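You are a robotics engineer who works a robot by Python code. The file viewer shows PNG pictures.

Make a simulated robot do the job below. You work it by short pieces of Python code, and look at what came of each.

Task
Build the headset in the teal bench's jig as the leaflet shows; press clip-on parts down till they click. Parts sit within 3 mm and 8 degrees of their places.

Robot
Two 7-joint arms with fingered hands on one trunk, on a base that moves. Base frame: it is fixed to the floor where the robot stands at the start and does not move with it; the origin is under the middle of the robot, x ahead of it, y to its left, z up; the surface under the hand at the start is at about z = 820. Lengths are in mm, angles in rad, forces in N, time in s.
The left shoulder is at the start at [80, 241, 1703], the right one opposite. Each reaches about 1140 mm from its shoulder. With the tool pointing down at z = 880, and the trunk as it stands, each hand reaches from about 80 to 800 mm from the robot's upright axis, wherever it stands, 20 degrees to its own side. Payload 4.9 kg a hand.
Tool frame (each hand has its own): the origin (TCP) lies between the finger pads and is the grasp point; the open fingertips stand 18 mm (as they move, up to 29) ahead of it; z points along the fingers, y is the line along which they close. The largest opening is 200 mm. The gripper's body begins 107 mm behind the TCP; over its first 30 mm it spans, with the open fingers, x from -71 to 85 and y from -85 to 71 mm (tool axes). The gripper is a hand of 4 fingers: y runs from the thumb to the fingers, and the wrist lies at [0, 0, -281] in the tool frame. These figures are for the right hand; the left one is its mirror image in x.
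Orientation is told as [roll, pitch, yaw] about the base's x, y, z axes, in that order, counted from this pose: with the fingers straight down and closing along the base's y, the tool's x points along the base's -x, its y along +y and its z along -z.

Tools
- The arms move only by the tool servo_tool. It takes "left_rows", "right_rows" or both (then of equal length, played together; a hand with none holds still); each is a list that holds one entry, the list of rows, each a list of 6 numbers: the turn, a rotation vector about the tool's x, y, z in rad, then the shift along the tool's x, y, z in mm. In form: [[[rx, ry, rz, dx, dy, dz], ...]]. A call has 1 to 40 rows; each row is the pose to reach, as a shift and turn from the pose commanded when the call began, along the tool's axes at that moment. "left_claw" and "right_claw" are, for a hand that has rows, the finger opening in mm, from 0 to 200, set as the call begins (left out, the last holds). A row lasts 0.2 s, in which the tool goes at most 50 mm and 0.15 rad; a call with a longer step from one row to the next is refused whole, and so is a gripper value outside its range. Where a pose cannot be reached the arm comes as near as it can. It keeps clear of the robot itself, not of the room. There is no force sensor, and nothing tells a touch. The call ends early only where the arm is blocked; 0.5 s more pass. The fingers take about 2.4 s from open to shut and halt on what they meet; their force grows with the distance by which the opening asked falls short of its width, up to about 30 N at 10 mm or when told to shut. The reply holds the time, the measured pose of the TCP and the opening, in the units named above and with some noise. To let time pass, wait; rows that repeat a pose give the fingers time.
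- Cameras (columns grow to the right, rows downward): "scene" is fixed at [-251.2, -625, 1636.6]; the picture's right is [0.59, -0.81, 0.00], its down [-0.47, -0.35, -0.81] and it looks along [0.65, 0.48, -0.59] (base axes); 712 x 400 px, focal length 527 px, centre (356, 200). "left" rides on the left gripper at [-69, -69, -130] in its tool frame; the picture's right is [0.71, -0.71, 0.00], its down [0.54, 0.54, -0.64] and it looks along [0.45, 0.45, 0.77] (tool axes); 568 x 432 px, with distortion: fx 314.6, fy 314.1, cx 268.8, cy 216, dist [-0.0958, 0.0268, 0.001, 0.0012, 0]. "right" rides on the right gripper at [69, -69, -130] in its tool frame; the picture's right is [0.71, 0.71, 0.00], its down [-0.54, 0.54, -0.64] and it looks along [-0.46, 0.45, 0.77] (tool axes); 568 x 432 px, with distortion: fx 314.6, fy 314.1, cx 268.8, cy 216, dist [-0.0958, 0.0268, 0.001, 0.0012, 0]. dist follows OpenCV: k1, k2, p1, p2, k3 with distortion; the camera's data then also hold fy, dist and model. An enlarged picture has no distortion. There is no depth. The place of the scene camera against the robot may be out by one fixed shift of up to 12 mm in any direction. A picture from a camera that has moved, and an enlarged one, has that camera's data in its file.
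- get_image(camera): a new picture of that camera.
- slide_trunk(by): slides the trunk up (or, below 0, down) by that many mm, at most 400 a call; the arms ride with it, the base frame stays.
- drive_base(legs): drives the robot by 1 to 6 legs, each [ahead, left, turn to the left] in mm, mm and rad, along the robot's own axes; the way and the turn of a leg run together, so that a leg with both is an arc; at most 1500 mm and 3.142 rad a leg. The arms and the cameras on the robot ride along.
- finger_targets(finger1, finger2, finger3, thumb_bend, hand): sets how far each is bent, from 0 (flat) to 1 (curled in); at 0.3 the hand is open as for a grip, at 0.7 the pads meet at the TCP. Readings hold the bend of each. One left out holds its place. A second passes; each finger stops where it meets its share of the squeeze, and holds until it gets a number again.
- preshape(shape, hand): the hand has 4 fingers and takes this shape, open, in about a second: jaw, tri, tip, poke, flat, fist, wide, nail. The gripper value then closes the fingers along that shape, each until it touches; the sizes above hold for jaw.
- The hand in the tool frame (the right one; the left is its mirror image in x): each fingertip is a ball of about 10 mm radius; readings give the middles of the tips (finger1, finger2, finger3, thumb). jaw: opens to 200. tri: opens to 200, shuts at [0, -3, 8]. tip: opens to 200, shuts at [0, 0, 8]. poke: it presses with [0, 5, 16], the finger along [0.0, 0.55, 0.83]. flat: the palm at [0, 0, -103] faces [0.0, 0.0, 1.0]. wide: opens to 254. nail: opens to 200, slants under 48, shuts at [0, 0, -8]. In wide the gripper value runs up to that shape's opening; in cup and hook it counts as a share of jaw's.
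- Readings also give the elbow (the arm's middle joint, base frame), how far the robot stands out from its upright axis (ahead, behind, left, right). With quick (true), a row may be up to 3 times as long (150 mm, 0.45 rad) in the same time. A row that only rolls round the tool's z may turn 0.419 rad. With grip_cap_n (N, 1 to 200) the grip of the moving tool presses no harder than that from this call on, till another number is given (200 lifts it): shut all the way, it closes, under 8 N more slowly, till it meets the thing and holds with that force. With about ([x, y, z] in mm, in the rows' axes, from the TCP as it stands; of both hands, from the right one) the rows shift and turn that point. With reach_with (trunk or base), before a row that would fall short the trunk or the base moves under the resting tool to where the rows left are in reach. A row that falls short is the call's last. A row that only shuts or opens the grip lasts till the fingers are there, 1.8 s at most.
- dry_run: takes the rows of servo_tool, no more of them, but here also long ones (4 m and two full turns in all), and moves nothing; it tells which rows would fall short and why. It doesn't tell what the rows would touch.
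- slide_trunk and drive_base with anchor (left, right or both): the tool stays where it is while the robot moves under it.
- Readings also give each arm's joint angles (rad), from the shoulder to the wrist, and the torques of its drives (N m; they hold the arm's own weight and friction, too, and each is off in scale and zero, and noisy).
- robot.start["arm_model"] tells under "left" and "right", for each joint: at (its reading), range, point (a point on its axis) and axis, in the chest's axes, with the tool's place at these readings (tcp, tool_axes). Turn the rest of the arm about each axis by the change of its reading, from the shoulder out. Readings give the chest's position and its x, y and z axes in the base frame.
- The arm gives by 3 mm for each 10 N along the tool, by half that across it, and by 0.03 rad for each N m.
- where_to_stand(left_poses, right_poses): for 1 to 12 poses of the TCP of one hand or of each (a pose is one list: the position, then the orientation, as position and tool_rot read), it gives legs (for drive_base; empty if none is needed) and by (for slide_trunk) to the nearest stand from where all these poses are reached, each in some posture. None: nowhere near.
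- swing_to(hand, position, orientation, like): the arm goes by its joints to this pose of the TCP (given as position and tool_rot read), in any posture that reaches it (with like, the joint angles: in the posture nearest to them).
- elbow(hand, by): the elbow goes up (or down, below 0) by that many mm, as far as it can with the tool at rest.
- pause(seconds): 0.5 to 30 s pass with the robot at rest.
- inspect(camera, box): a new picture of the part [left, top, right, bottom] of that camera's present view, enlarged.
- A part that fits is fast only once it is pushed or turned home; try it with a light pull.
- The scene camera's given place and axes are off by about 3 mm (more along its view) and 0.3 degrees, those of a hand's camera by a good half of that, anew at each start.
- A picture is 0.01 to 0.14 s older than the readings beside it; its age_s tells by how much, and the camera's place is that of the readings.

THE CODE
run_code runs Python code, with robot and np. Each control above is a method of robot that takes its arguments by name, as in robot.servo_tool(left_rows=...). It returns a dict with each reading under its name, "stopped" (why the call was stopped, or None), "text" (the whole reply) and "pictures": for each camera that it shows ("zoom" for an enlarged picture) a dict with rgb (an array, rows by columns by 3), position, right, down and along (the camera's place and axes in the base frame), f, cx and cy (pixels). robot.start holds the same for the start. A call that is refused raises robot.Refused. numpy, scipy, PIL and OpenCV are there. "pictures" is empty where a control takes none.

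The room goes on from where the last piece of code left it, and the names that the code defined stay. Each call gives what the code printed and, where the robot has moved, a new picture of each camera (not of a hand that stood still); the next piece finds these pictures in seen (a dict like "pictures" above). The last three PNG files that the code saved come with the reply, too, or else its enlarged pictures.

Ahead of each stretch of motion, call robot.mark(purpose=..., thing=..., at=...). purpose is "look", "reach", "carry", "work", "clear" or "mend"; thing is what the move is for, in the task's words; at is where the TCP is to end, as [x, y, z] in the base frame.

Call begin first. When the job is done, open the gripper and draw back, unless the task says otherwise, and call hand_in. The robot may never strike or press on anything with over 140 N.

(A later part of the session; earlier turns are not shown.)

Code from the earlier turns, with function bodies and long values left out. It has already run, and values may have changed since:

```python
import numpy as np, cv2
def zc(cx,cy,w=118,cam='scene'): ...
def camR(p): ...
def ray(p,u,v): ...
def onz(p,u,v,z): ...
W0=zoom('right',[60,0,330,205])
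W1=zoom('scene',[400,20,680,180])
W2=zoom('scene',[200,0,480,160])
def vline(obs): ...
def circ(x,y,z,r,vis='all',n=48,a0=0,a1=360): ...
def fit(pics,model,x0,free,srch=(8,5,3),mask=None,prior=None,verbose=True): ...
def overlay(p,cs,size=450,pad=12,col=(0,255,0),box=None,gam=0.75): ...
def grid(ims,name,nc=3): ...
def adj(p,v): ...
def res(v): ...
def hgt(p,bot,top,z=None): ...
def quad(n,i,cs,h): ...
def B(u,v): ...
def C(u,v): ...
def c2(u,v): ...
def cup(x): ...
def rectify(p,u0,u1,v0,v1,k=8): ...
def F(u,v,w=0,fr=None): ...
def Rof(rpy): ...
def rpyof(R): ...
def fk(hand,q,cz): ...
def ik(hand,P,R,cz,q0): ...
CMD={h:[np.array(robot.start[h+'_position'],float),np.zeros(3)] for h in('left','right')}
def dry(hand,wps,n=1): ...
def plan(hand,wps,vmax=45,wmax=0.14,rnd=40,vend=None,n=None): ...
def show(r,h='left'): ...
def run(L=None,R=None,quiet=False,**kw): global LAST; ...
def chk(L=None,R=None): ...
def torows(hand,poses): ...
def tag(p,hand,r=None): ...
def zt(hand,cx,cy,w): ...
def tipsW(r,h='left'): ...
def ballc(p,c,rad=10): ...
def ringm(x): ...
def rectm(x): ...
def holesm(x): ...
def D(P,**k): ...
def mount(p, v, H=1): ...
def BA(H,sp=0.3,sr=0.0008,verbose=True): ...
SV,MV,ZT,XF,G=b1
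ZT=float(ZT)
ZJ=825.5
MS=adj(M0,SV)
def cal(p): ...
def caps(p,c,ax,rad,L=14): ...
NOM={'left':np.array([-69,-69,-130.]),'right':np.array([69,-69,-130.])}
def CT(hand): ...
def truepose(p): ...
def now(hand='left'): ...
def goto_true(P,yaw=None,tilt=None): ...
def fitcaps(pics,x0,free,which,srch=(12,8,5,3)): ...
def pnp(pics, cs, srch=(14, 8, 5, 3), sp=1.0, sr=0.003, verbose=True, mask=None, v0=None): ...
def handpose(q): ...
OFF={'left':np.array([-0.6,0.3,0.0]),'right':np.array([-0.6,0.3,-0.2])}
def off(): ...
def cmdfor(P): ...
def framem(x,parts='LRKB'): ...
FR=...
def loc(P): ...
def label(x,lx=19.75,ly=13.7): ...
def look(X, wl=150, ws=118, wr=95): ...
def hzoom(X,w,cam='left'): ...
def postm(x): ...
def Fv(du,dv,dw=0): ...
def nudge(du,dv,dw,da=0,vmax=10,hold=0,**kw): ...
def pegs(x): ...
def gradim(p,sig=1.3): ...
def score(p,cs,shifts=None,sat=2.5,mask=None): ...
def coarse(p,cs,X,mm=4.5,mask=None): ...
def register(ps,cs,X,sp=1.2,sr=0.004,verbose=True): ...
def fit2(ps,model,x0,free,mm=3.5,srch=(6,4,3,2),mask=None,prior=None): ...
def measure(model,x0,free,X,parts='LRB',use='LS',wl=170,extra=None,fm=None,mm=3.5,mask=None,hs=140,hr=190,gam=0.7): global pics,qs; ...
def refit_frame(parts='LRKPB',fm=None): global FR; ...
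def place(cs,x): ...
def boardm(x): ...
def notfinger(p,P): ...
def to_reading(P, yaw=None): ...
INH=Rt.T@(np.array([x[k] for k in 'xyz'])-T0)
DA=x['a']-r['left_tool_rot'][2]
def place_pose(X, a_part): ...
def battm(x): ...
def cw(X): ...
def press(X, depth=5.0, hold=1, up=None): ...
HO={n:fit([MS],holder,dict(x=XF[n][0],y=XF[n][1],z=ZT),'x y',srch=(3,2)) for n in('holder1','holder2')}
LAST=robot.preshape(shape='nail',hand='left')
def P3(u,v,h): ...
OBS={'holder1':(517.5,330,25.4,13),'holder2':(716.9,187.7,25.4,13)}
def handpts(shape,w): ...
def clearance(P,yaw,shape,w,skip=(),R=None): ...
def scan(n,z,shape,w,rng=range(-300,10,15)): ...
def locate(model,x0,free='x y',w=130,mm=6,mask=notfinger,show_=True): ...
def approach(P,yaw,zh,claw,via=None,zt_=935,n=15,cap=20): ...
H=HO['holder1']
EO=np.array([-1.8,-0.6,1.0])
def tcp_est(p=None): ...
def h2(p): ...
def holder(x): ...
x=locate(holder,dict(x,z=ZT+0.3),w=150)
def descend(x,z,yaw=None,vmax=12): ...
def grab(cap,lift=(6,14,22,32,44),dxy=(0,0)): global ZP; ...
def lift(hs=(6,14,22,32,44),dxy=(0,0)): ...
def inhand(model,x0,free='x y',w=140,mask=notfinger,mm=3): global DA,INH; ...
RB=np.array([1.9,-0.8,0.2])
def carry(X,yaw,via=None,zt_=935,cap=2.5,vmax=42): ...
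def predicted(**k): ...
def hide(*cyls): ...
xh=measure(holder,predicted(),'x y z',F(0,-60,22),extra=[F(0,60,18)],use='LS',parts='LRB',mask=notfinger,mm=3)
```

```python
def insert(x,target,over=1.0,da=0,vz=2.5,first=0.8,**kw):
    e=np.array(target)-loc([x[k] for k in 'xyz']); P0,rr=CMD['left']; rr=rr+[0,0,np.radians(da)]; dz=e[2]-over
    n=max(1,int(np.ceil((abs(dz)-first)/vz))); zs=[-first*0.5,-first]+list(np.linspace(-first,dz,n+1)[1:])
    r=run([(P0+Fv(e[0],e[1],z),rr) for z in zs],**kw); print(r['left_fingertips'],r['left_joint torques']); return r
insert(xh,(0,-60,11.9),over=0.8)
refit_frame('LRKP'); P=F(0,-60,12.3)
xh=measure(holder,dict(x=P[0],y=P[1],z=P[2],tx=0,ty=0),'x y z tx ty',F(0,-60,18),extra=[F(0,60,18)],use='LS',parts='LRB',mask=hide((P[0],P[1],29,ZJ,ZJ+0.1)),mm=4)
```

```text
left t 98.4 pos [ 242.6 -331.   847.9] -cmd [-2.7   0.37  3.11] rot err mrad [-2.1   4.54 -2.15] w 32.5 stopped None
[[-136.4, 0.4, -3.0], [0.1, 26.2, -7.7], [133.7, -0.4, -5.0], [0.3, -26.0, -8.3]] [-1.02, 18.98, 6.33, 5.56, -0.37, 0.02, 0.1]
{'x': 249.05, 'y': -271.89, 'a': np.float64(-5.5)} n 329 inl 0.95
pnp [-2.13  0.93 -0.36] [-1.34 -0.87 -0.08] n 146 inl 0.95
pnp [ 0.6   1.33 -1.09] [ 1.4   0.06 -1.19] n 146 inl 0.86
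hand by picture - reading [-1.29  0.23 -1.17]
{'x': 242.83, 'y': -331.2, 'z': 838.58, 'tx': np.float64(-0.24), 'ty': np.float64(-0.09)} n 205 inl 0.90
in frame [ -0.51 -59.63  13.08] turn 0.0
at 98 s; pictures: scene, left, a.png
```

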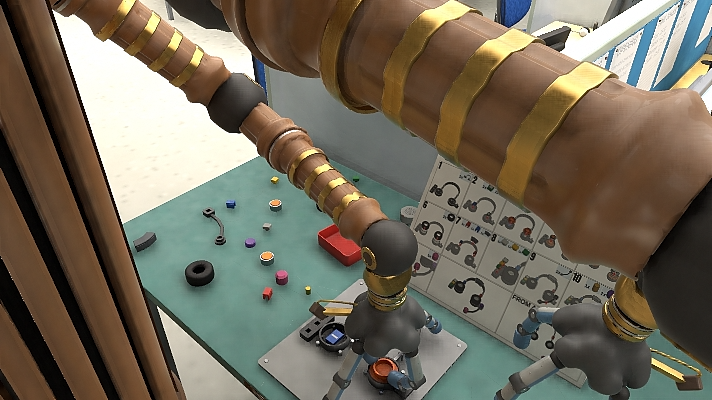

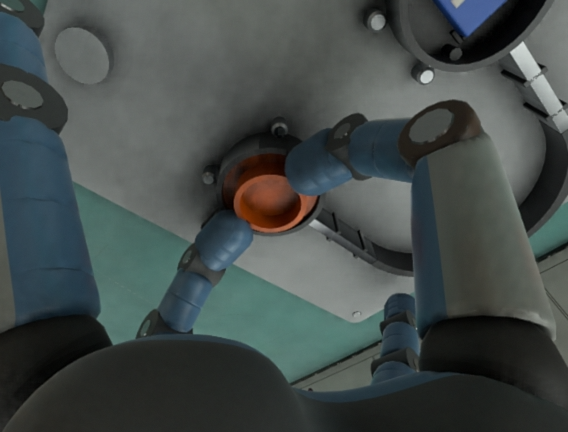

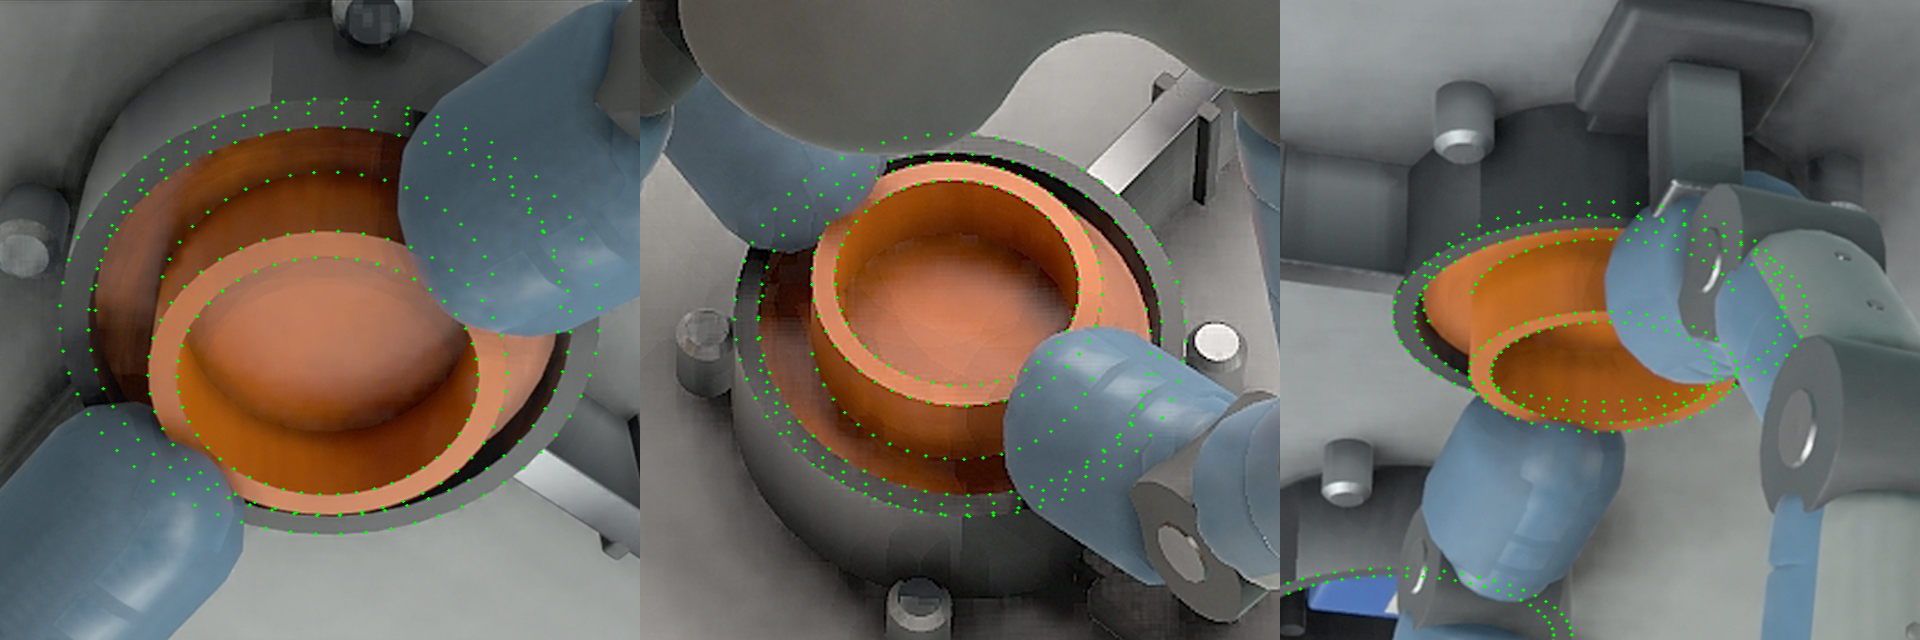

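```python
P0,rr=CMD['left']
robot.mark(purpose='work',thing='press the orange holder home',at=[244.0,-332.0,851.0])
r=run([(P0+Fv(0.3,-0.2,-1.2),rr),(P0+Fv(0.4,-0.3,-2.2),rr)]); print(r['left_joint torques'])
P1=CMD['left'][0]
r=run([(P1,rr),(P1+[0,0,1],rr),(P1+[0,0,6],rr),(P1+[0,0,12],rr)],left_claw=42); print(r['left_fingertips'])
xh=measure(holder,dict(xh,z=ZJ+12),'x y z tx ty',F(0,-60,18),extra=[F(0,60,18)],use='LS',parts='LRB',mask=notfinger,mm=2)
```

```text
left t 99.0 pos [ 241.8 -333.5  846. ] -cmd [-3.87 -1.79  3.41] rot err mrad [-6.01  5.37 -2.14] w 33.5 stopped None
[-0.9, 17.92, 5.62, 4.72, -0.54, 0.24, 0.09]
left t 101.0 pos [ 243.9 -332.2  854.3] -cmd [-1.77 -0.49 -0.29] rot err mrad [-3.85  5.93 -1.14] w 41.9 stopped None
[[-144.0, -0.2, -11.9], [-0.5, 31.1, -6.9], [144.0, -0.2, -10.6], [0.5, -30.8, -8.0]]
pnp [-2.93  1.52 -0.73] [-3.08 -1.68  3.89] n 113 inl 0.93
pnp [-1.09  0.02 -5.44] [10.2   0.45 -7.71] n 122 inl 0.77
hand by picture - reading [-2.13  1.14  0.7 ]
{'x': 242.95, 'y': -331.86, 'z': 837.68, 'tx': np.float64(1.21), 'ty': np.float64(2.33)} n 190 inl 0.71
in frame [ -0.33 -60.28  12.18] turn 0.0
at 101 s; pictures: scene, left, a.png
```

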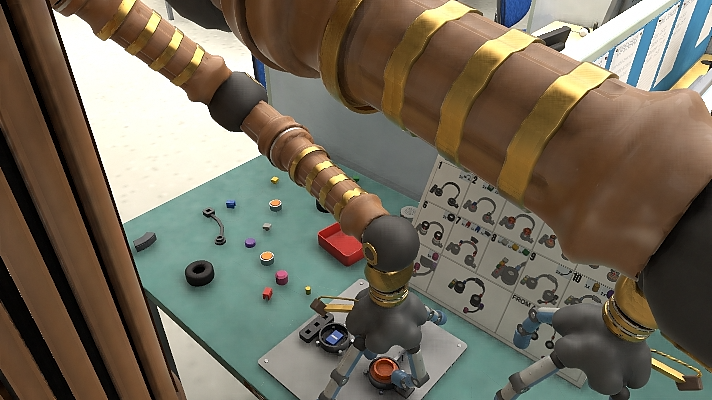

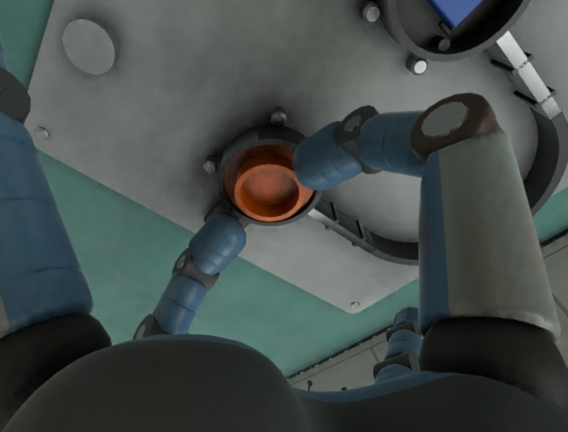

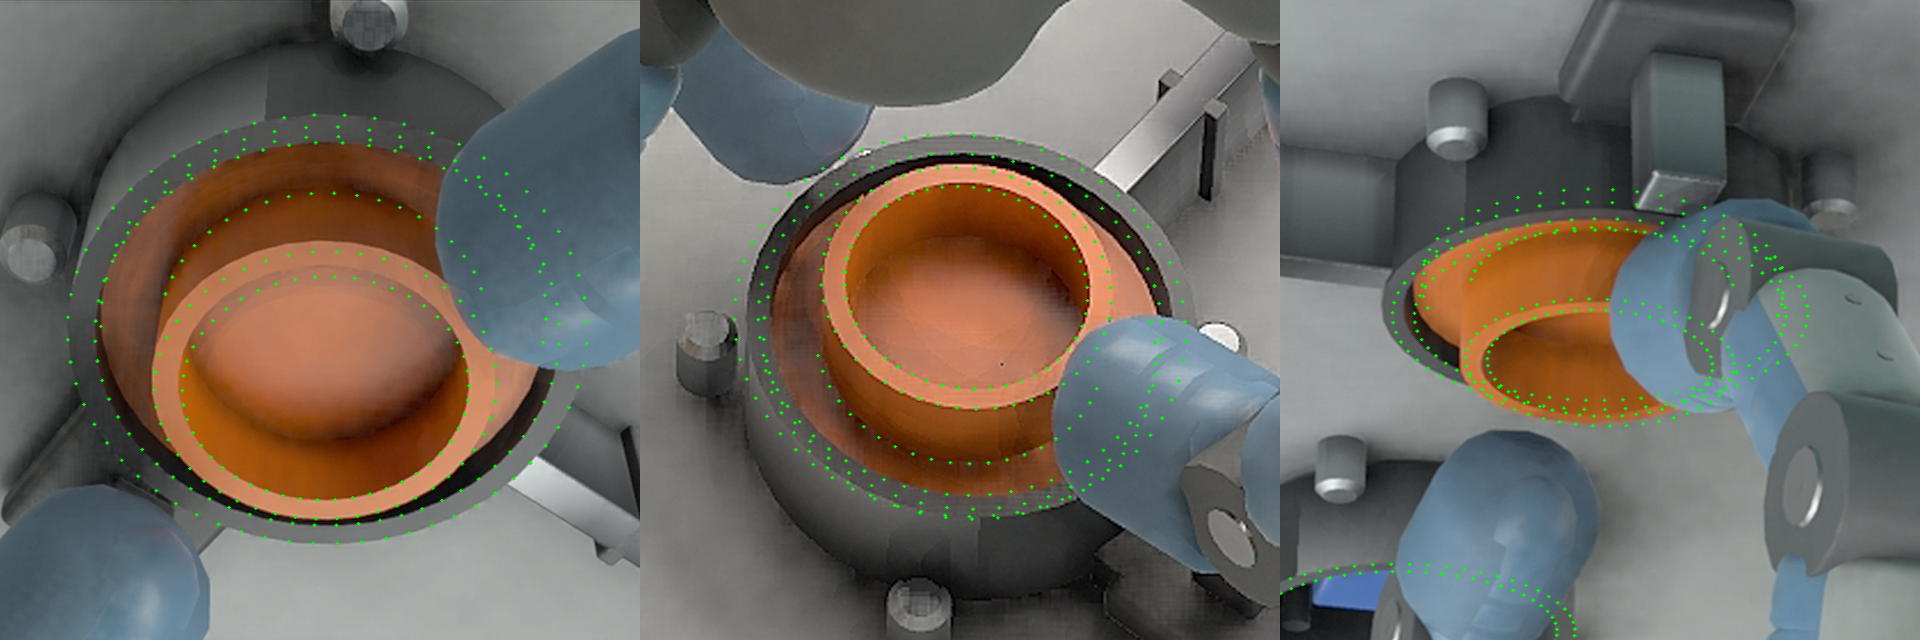

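```python
def refit_frame(parts='LRKP',fm=None,show_=False):
    global FR
    ps=[cal(zc(u,v_,118)) for u,v_ in((335,335),(392,370),(395,322))]; m=fm or (lambda x:framem(x,parts)); best=None
    for dx in np.arange(-1.5,1.6,0.5):
        for dy in np.arange(-1.5,1.6,0.5):
            for da in(-0.012,-0.006,0,0.006,0.012):
                y=dict(FR,x=249.0+dx,y=-272.6+dy,a=np.radians(-5.4)+da); cs=m(y); sc=sum(score(p,cs)[0] for p in ps)
                if best is None or sc>best[0]: best=(sc,y)
    FR=fit(ps,m,best[1],'x y a',srch=(2.5,2))
    if show_: grid([overlay(p,m(FR),640,box=(356,200,200)) for p in ps],'b.png',3)
    return ps
refit_frame()
P0,rr=CMD['left']; P=cw(F(0,-60,24.9+1.0))
r=run([(P0+[0,0,1],rr)]*4+[(P+[0,0,d],rr) for d in(2,-0.5,-2.5,-4.5)],left_claw=20,grip_cap_n=20); print(r['left_fingertips'],r['left_joint torques'])
robot.mark(purpose='reach',thing='second orange holder (step 3)',at=[717.0,187.0,828.0])
H=HO['holder2']; scan('holder2',828.6,'nail',46,range(-128,-106,2))
ps=plan('left',[(P+[0,0,70],rr),([420,-40,940],[0,0,np.radians(-160)])],rnd=40)
r=run(ps,left_claw=46)
ps=refit_frame('LRKPB'); P=F(0,-60,11.9); x=fit([ps[1]],holder,dict(x=P[0],y=P[1],z=P[2]),'x y',srch=(3,2)); print(loc([x[k] for k in 'xyz']))
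x=fit([ps[1],adj(pr_:=hzoom(P,95,'right'),register([pr_],framem(FR,'LR'),P,sp=2))],holder,dict(x,tx=0,ty=0),'x y z tx ty',srch=(3,2)); print(loc([x[k] for k in 'xyz']))
grid([overlay(ps[1],holder(x)+framem(FR,'R'),600)],'a.png',1)
```

```text
{'x': 248.64, 'y': -273.1, 'a': np.float64(-4.33)} n 385 inl 0.97
left t 103.1 pos [ 244.9 -333.8  851.8] -cmd [-2.91 -0.68  5.7 ] rot err mrad [-3.85  5.93 -1.14] w 20.7 stopped None
[[-145.6, -0.3, -12.9], [0.3, 17.1, -10.3], [145.9, -0.8, -13.1], [0.5, -16.7, -10.2]] [-0.86, 17.23, 4.52, 3.01, -0.57, -0.28, 0.09]
holder2 [(-128, 2.0, 'cush2'), (-126, 6.0, 'cush2'), (-124, 9.0, 'wall'), (-122, 7.0, 'wall'), (-120, 6.0, 'wall'), (-118, 5.0, 'wall'), (-116, 4.0, 'wall'), (-114, 3.0, 'wall'), (-112, 2.0, 'wall'), (-110, 1.0, 'wall'), (-108, 0.0, 'wall')]
left t 105.8 pos [417.9 -41.7 942.5] -cmd [-2.1 -1.7  2.5] rot err mrad [-2.22  0.26  0.53] w 47.6 stopped None
{'x': 248.8, 'y': -272.85, 'a': np.float64(-4.37)} n 530 inl 0.88
{'x': 244.51, 'y': -332.8} n 143 inl 0.90
[  0.29 -60.11  11.9 ]
pnp [ 0.28  1.15 -0.68] [ 0.59  0.73 -2.08] n 164 inl 0.95
{'x': 243.9, 'y': -333.18, 'z': 838.31, 'tx': np.float64(-0.09), 'ty': np.float64(0.04)} n 239 inl 0.87
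[ -0.29 -60.53  12.81]
at 106 s; pictures: scene, left, a.png
```

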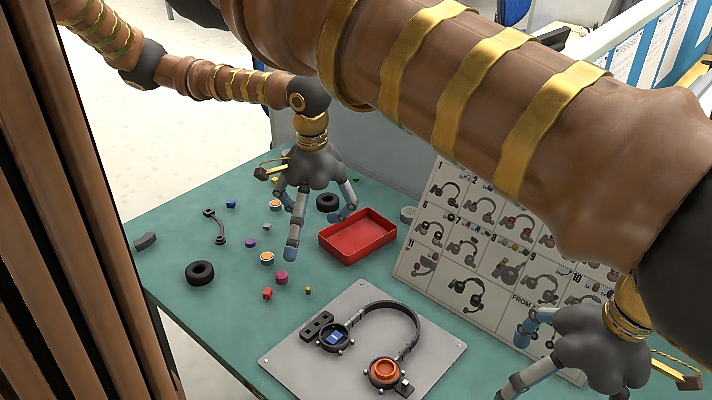

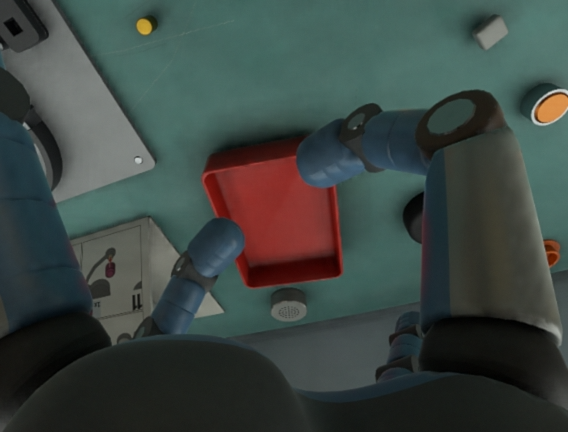

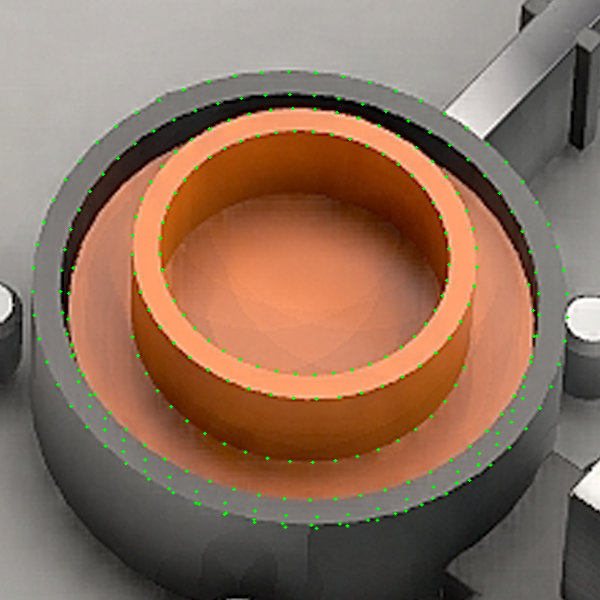

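```python
def occl(*cyls):
    def m(p,P):
        ok=np.ones(len(P),bool); d=p['position']-P; d/=np.linalg.norm(d,axis=1)[:,None]
        for x,y,r_,z0,z1 in cyls:
            for t in np.arange(1.5,90,1.0):
                Q=P+d*t; ok&=~((np.hypot(Q[:,0]-x,Q[:,1]-y)<r_)&(Q[:,2]>z0)&(Q[:,2]<z1))
        return ok
    return m
c=F(0,-60); mk=occl((c[0],c[1],19.5,ZJ+13,ZJ+26.5))
pr_=hzoom(F(0,-50,18),95,'right'); pr2=hzoom(F(30,40,18),95,'right')
v=register([pr_,pr2],framem(FR,'LRKPB'),F(0,-60,18),sp=2); v=pnp([pr_,pr2],framem(FR,'LRKPB'),srch=(3,2),sp=2,v0=v,mask=mk); qR=adj(pr_,v)
def top2(x): return place([circ(0,0,0,18.5),circ(0,0,0,15.52)],x)
x=fit([ps[1],qR],top2,dict(x=c[0],y=c[1],z=ZJ+25.5),'x y z',srch=(4,3,2)); print(loc([x[k] for k in 'xyz']))
grid([overlay(qR,top2(x)+framem(FR,'RP'),900)],'a.png',1)
```

```text
pnp [ 0.35  1.22 -0.98] [ 1.26  0.58 -1.87] n 511 inl 0.95
pnp [ 0.4   1.19 -0.93] [ 1.17  0.8  -1.87] n 492 inl 0.96
{'x': 243.77, 'y': -333.24, 'z': 851.41} n 191 inl 0.98
[ -0.42 -60.6   25.91]
at 106 s; pictures: a.png
```

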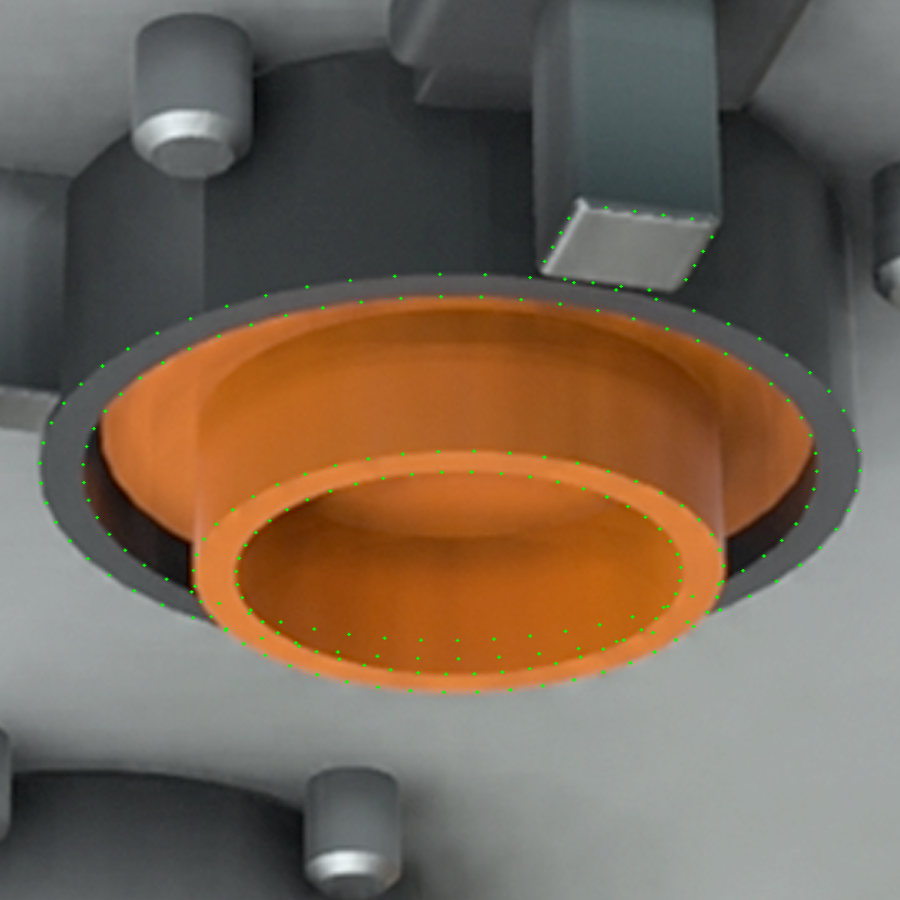

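```python
W0c=mount(tag(W0,'right',robot.start),MV['right'],1); W1c=adj(W1,SV); W2c=adj(W2,SV)
a=vline([(W0c,65,161),(W0c,225,65),(W1c,332,158),(W1c,286.5,381)]); print('seam',a)
b=vline([(W0c,64,264),(W0c,256,100),(W1c,286.5,175),(W1c,251.5,365)]); print('panel edge',b)
o_,d=ray(W1c,286.5,175); z=(o_+d*(b[0]-o_[0])/d[0])[2]; print('panel top z',z)
for p,u,v_ in [(W1c,228,158),(W1c,360,198),(W1c,712,304),(W2c,360,93),(W2c,430,115)]: print(onz(p,u,v_,z))
```

```text
seam [ 767.26 -323.48]
panel edge [ 764.27 -290.09]
panel top z 1170.612488310059
[ 767.39 -235.79 1170.61]
[ 757.57 -354.49 1170.61]
[ 737.11 -614.21 1170.61]
[ 810.52  190.78 1170.61]
[ 800.71   96.4  1170.61]
at 106 s; pictures: none, as the robot has not moved
```

```python
H=HO['holder2']; OBS.pop('holder1')
approach([H['x'],H['y']],np.radians(-123.5),864,None or 46,via=[([620,120,935],[0,0,np.radians(-124)])],n=None)
x=locate(holder,dict(H,z=ZT+1.0),w=150); x2=fit([hzoom([x['x'],x['y'],x['z']+6],150)],holder,x,'x y z',srch=(4,2),mask=notfinger); print(tcp_est())
```

```text
left t 108.6 pos [721.  185.  861.5] -cmd [ 0.84 -3.26 -1.5 ] rot err mrad [ 3.04  2.78 -0.52] w 47.6 stopped None
[[-145.6, -0.3, -12.9], [-1.1, 33.3, -8.1], [145.9, -0.8, -13.1], [-0.2, -33.4, -8.0]]
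{'x': 717.11, 'y': 188.03} n 136 inl 0.94
{'x': 717.13, 'y': 188.02, 'z': 820.21} n 136 inl 0.93
[719.87 186.09 862.62]
at 109 s; pictures: scene, left, a.png
```

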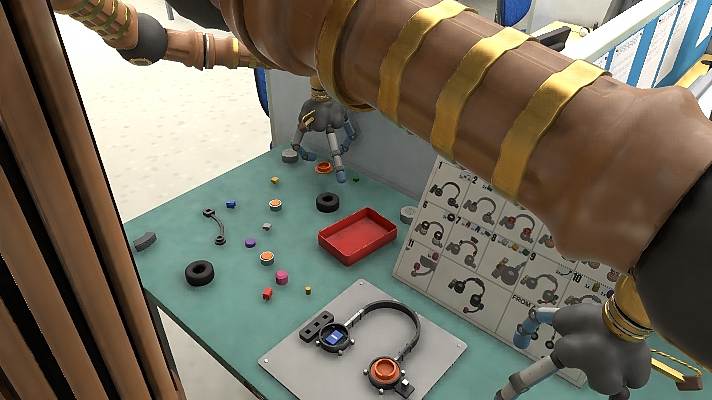

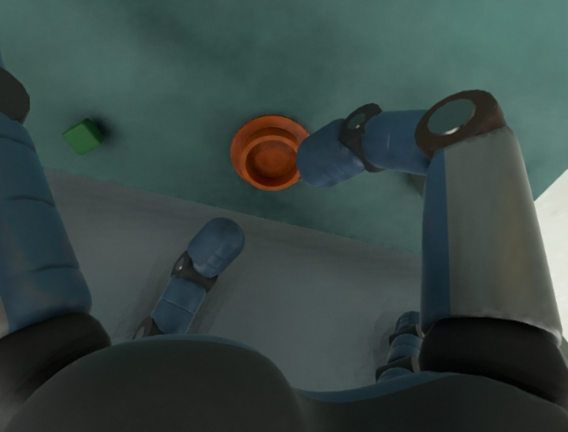

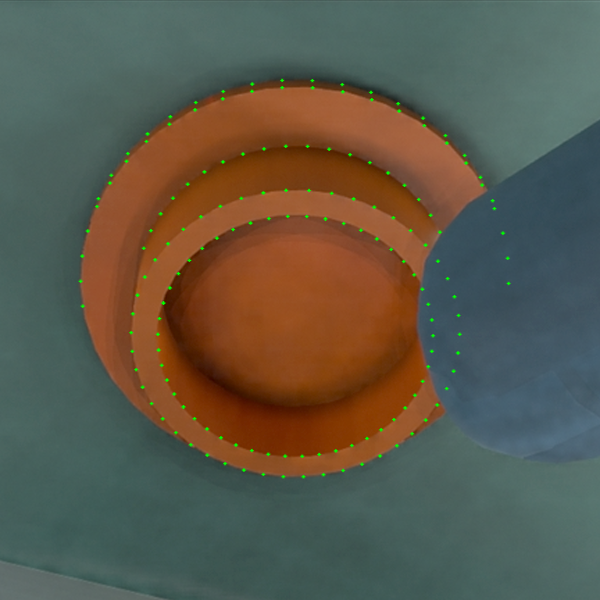

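```python
descend(x,x['z']+9.3); grab(3.5)
robot.mark(purpose='carry',thing='orange holder into the left ear cup',at=[256.0,-213.0,847.0])
lift(dxy=(-14,-3)); xh=inhand(holder,dict(x,tx=0,ty=0),'x y tx ty')
assert abs(LAST['left_width']-32)<3 and np.hypot(*INH[:2])<3
OBS.pop('holder2')
carry(F(0,60,21.5),np.radians(-179),via=[([560,80,935],[0,0,np.radians(-135)])])
refit_frame()
xh=measure(holder,predicted(),'x y z',F(0,60,22),extra=[F(0,-60,18)],use='LS',parts='LRK',mask=notfinger,mm=3)
```

```text
left t 109.9 pos [716.4 189.  830.9] -cmd [-1.   -1.19  0.96] rot err mrad [ 1.94  1.12 -0.52] w 47.6 stopped None
left t 111.4 pos [716.9 187.5 832.3] -cmd [-0.5  -2.69  2.36] rot err mrad [ 1.94  1.12 -0.52] w 30.6 stopped None
[[-135.0, -0.7, -4.5], [0.5, 22.8, -8.7], [133.6, 0.1, -3.9], [-0.2, -26.0, -7.4]] [-1.43, 21.79, 6.09, 4.69, -0.2, -0.01, 0.12]
left t 112.9 pos [701.8 187.  874.8] -cmd [-1.6  -0.19  0.86] rot err mrad [ 2.77  0.56 -0.52] w 29.5 stopped None
[[-129.9, -0.1, -1.5], [0.5, 22.8, -8.7], [128.9, -1.0, -1.2], [0.3, -24.6, -8.2]]
{'x': 699.06, 'y': 187.16, 'tx': np.float64(-1.04), 'ty': np.float64(1.36)} n 81 inl 0.72
in hand [-1.64 -2.11 10.6 ] 123.5
left t 117.5 pos [ 256.1 -215.8  858.4] -cmd [-2.64 -0.5   1.6 ] rot err mrad [-2.06  3.97 -3.86] w 29.2 stopped None
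[[-134.3, 0.2, -3.6], [0.5, 22.8, -8.7], [133.2, 0.1, -3.7], [0.3, -24.6, -8.2]] [-1.04, 13.69, 5.73, 6.98, -0.18, 0.03, 0.1]
{'x': 248.83, 'y': -272.8, 'a': np.float64(-4.34)} n 349 inl 0.84
pnp [-1.51  1.32 -1.09] [-2.37  0.98 -1.31] n 178 inl 0.85
pnp [ 0.63  1.01 -0.7 ] [ 0.86  0.55 -1.2 ] n 162 inl 0.89
hand by picture - reading [-1.05  1.21 -1.08]
{'x': 254.31, 'y': -213.8, 'z': 844.75} n 235 inl 0.85
in frame [ 1.   59.24 19.25] turn -51.16
at 118 s; pictures: scene, left, a.png
```

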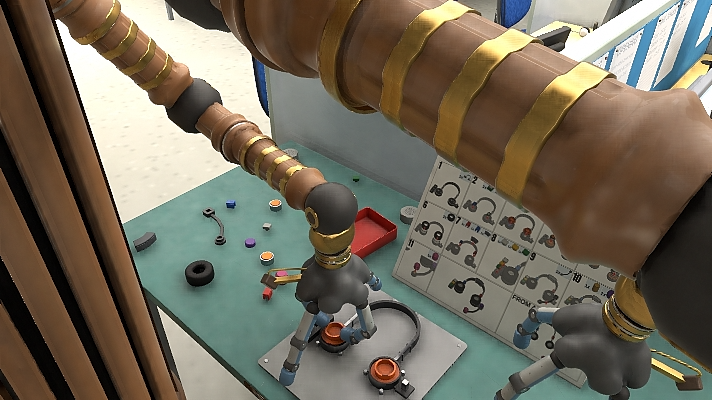

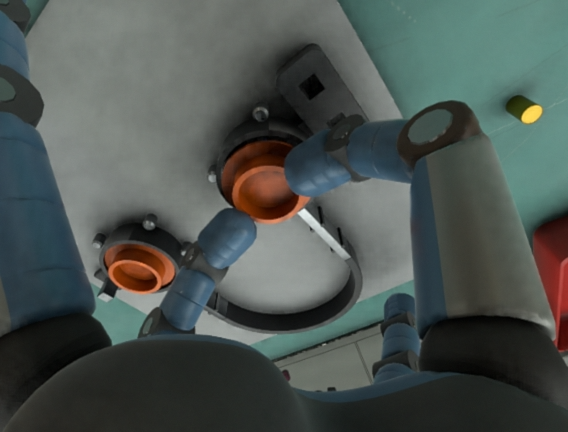

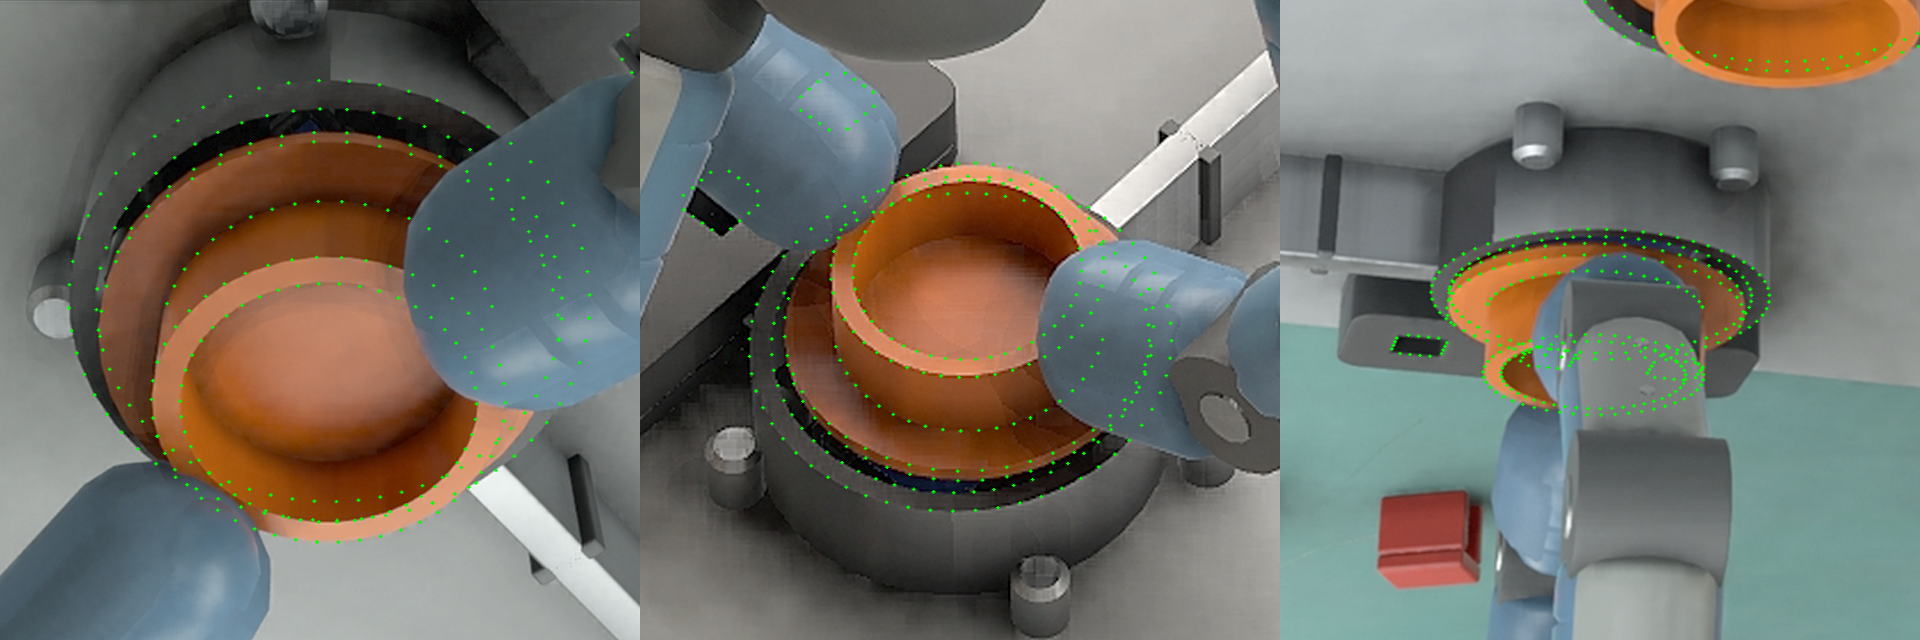

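```python
insert(xh,(0,60,12.5),over=1.5,first=0.3)
refit_frame(); P=F(0,60,13)
xh=measure(holder,dict(x=P[0],y=P[1],z=P[2],tx=0,ty=0),'x y z tx ty',F(0,60,18),extra=[F(0,-60,18)],use='LS',parts='LRK',mask=notfinger,mm=4)
```

```text
left t 119.0 pos [ 254.6 -215.1  851.7] -cmd [-3.2  -0.63  3.14] rot err mrad [ 2.02 -0.97 -0.86] w 30.0 stopped None
[[-134.3, 0.2, -3.6], [0.1, 24.7, -8.3], [133.2, 0.1, -3.7], [0.3, -24.6, -8.2]] [-1.2, 12.72, 5.54, 5.74, -0.43, 0.16, 0.09]
{'x': 248.79, 'y': -272.76, 'a': np.float64(-4.3)} n 344 inl 0.90
pnp [-1.71  1.14  0.2 ] [-0.23 -1.48  0.61] n 177 inl 0.91
pnp [ 1.05  1.45 -1.43] [ 1.94  1.4  -0.63] n 177 inl 0.87
hand by picture - reading [-0.66  1.33 -0.91]
{'x': 253.45, 'y': -213.28, 'z': 838.34, 'tx': np.float64(-0.12), 'ty': np.float64(-0.02)} n 205 inl 0.87
in frame [ 0.18 59.67 12.84] turn 0.0
at 119 s; pictures: scene, left, a.png
```

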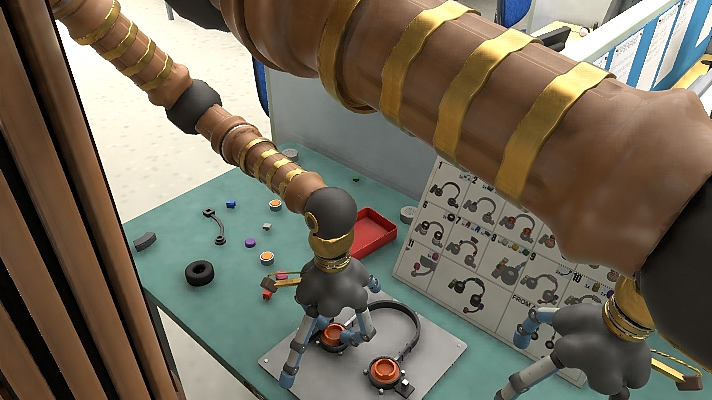

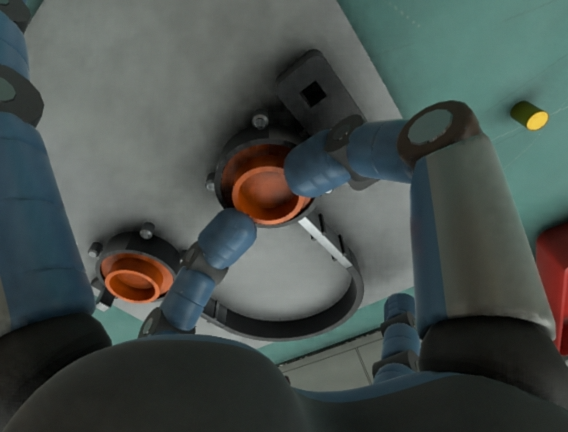

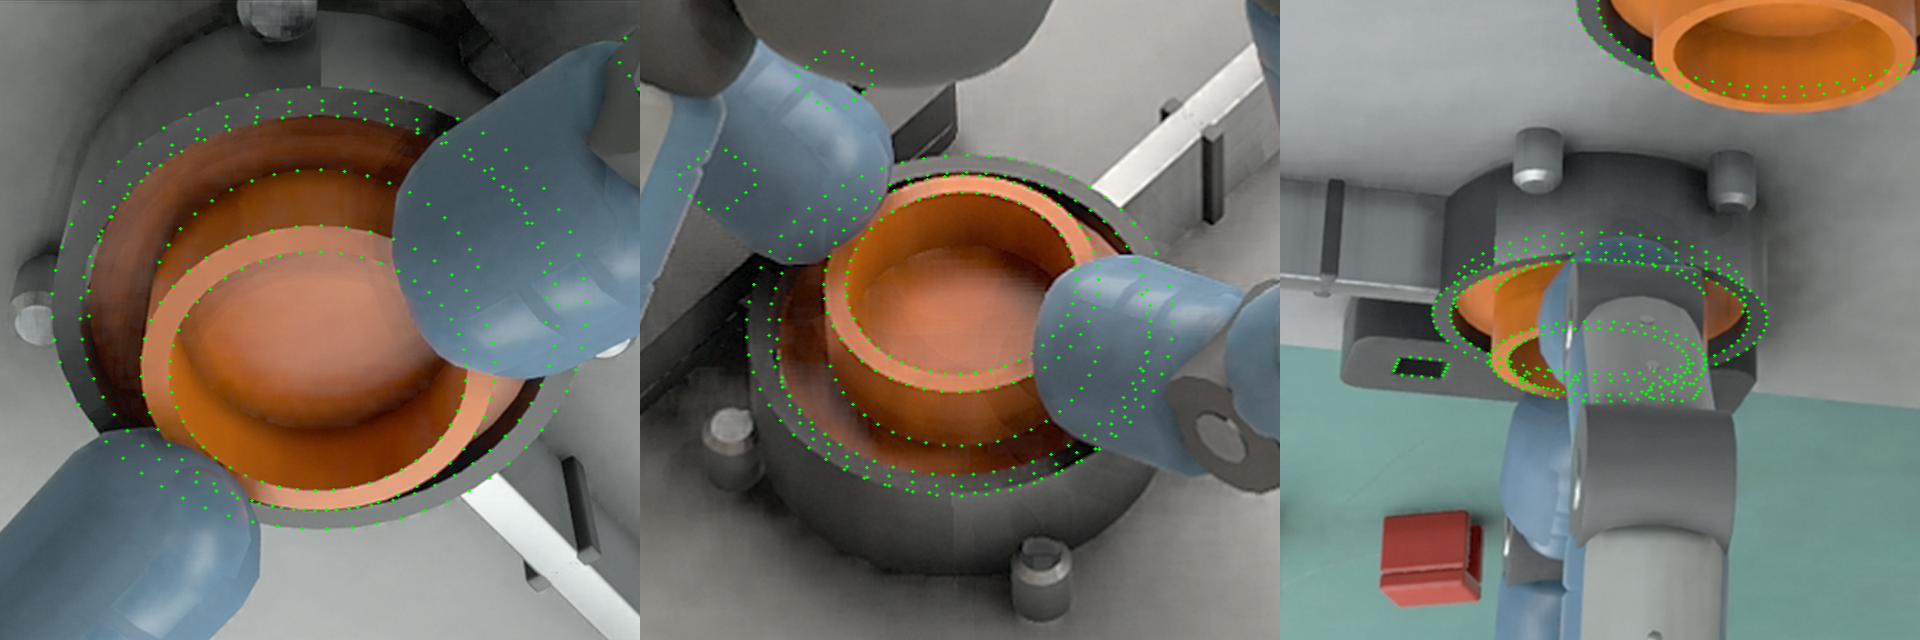

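```python
def force(r,r0):
    q=np.array(r['left_joint angles']); cz=r['chest position'][2]; p0=fk('left',q,cz)[0]
    J=np.array([(fk('left',q+1e-4*np.eye(7)[i],cz)[0]-p0)/1e-4/1000 for i in range(7)])
    dt=np.array(r['left_joint torques'])-np.array(r0['left_joint torques']); w=1/np.array([.4,.45,.3,.3,.12,.12,.05])
    return -np.linalg.lstsq(J*w[:,None],dt*w,rcond=None)[0]
def release(claw,h,n=2):
    P0,rr=CMD['left']; ps=[(P0+[0,0,0.4],rr)]*n+plan('left',[(P0+[0,0,h],rr)],vmax=18); ps[n]=(np.maximum(ps[n][0],P0+[-9,-9,0.6]),rr)
    return run(ps,left_claw=claw)
robot.mark(purpose='clear',thing='orange holder',at=[255.0,-214.0,885.0])
release(42,35,3)
robot.mark(purpose='work',thing='press the orange holders home',at=[255.0,-214.0,858.0])
LAST=r0=robot.preshape(shape='poke',hand='left')
r=press(F(0,60,14.85),9.0,1); print('force',force(r,r0))
refit_frame(); P=F(0,60,12.8)
xh=measure(holder,dict(x=P[0],y=P[1],z=P[2],tx=0,ty=0),'x y z',F(0,60,18),extra=[F(0,-60,18)],use='LSR',parts='LRK',mask=notfinger,mm=2)
```

```text
left t 121.6 pos [ 255.5 -216.   885. ] -cmd [-2.3  -1.53  1.44] rot err mrad [ 2.02 -0.97 -0.86] w 41.7 stopped None
left t 125.5 pos [ 255.3 -212.1  857.8] -cmd [-1.67 -0.47  7.75] rot err mrad [-0.95 -3.02 -2.86] w 0.1 stopped None
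thumb [0.4, 4.1, 5.0] tq [-1.64, 10.61, 2.5, 3.17, -0.18, 0.43, 0.14]
force [ 0.65  1.55 12.63]
{'x': 248.74, 'y': -272.97, 'a': np.float64(-4.33)} n 336 inl 0.93
pnp [-4.32 -2.35  1.96] [ 10.96 -13.09  11.81] n 167 inl 0.69
pnp [ 0.97  1.4  -1.22] [ 1.54  0.56 -0.51] n 196 inl 0.85
hand by picture - reading [-1.59  0.22 -0.66]
{'x': 253.45, 'y': -214.18, 'z': 838.43} n 300 inl 0.78
in frame [ 0.25 58.98 12.93] turn 0.0
at 126 s; pictures: scene, left, a.png
```

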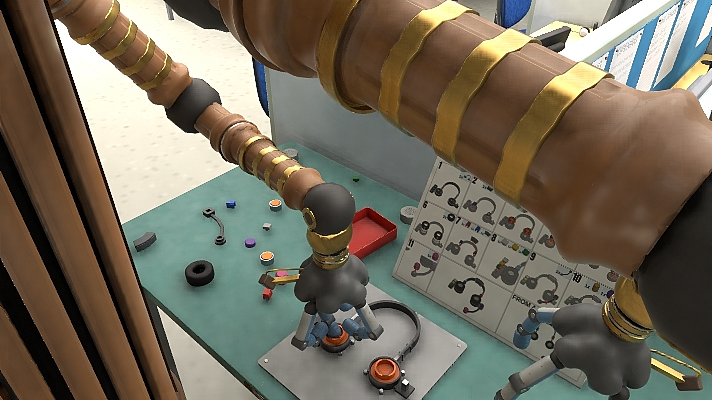

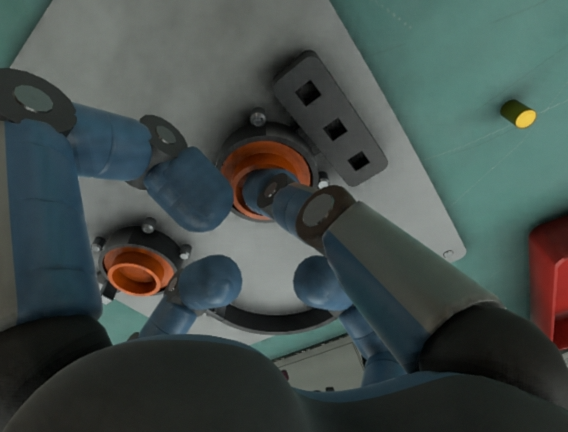

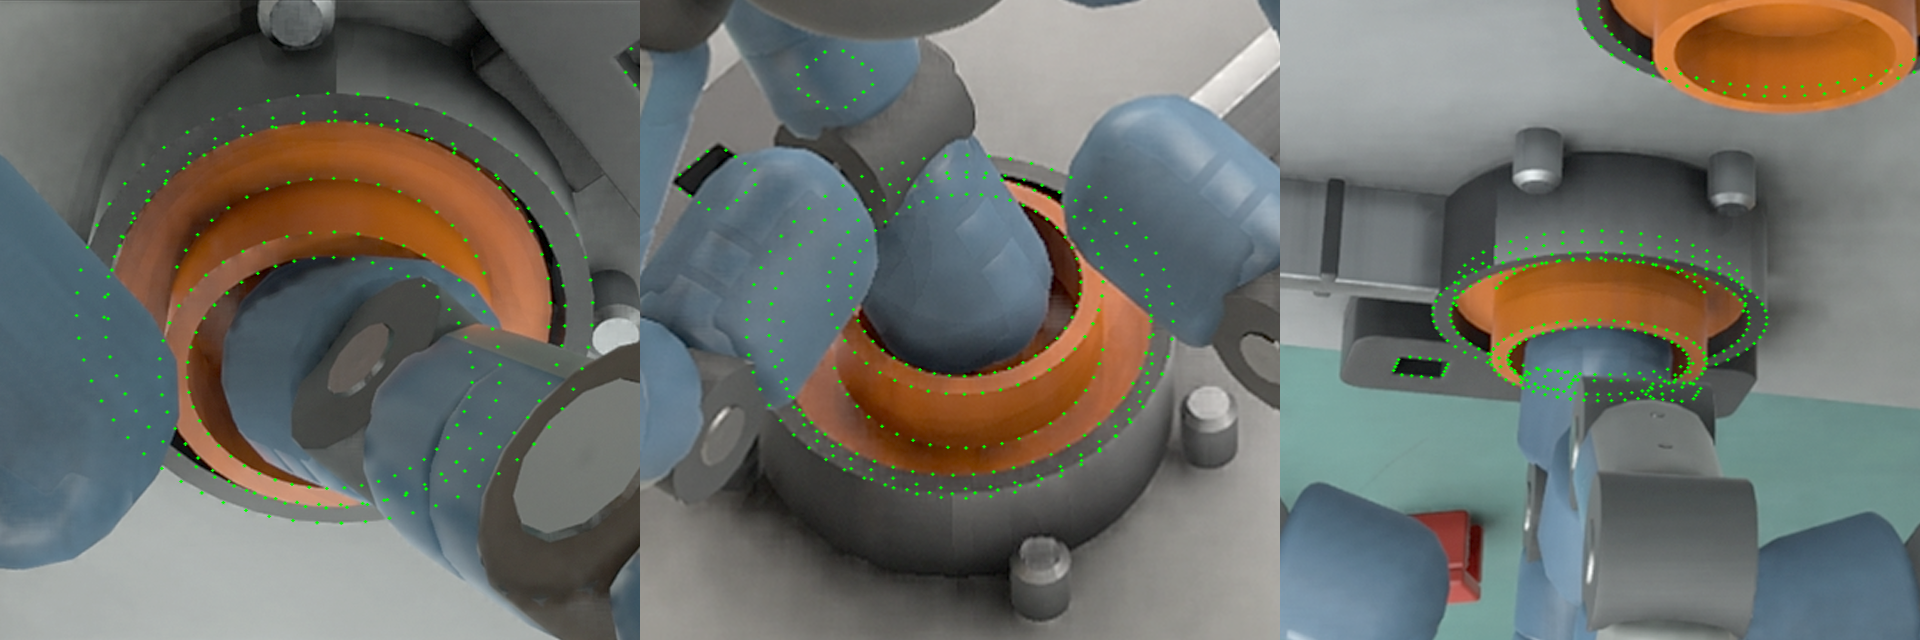

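```python
P0,rr=CMD['left']
r=run([(P0+Fv(0,0.25*d,-d),rr) for d in(2.5,5,8,8)]); print(r['left_fingertips'][3],r['left_joint torques'],'force',force(r,r0))
refit_frame(); P=F(0,60,12.5)
xh=measure(holder,dict(x=P[0],y=P[1],z=P[2],tx=0,ty=0),'x y z',F(0,60,18),extra=[F(0,-60,18)],use='SR',parts='LRK',mask=notfinger,mm=2)
```

```text
left t 126.8 pos [ 255.2 -211.7  858.3] -cmd [-1.92 -2.06 16.25] rot err mrad [-8.95 -3.16  0.13] w 0.1 stopped None
[0.1, 6.1, 4.8] [-2.29, 8.29, -1.29, -2.39, -0.63, 0.99, 0.12] force [-0.08  4.21 29.99]
{'x': 248.73, 'y': -273.01, 'a': np.float64(-4.34)} n 330 inl 0.92
pnp [-1.89 -2.37  4.65] [16.52 -1.94  3.75] n 150 inl 0.72
pnp [ 1.01  1.36 -1.1 ] [ 1.43  1.03 -0.59] n 197 inl 0.87
hand by picture - reading [-1.16  1.01 -2.76]
{'x': 253.41, 'y': -214.29, 'z': 838.45} n 200 inl 0.79
in frame [ 0.22 58.9  12.95] turn 0.0
at 127 s; pictures: scene, a.png
```

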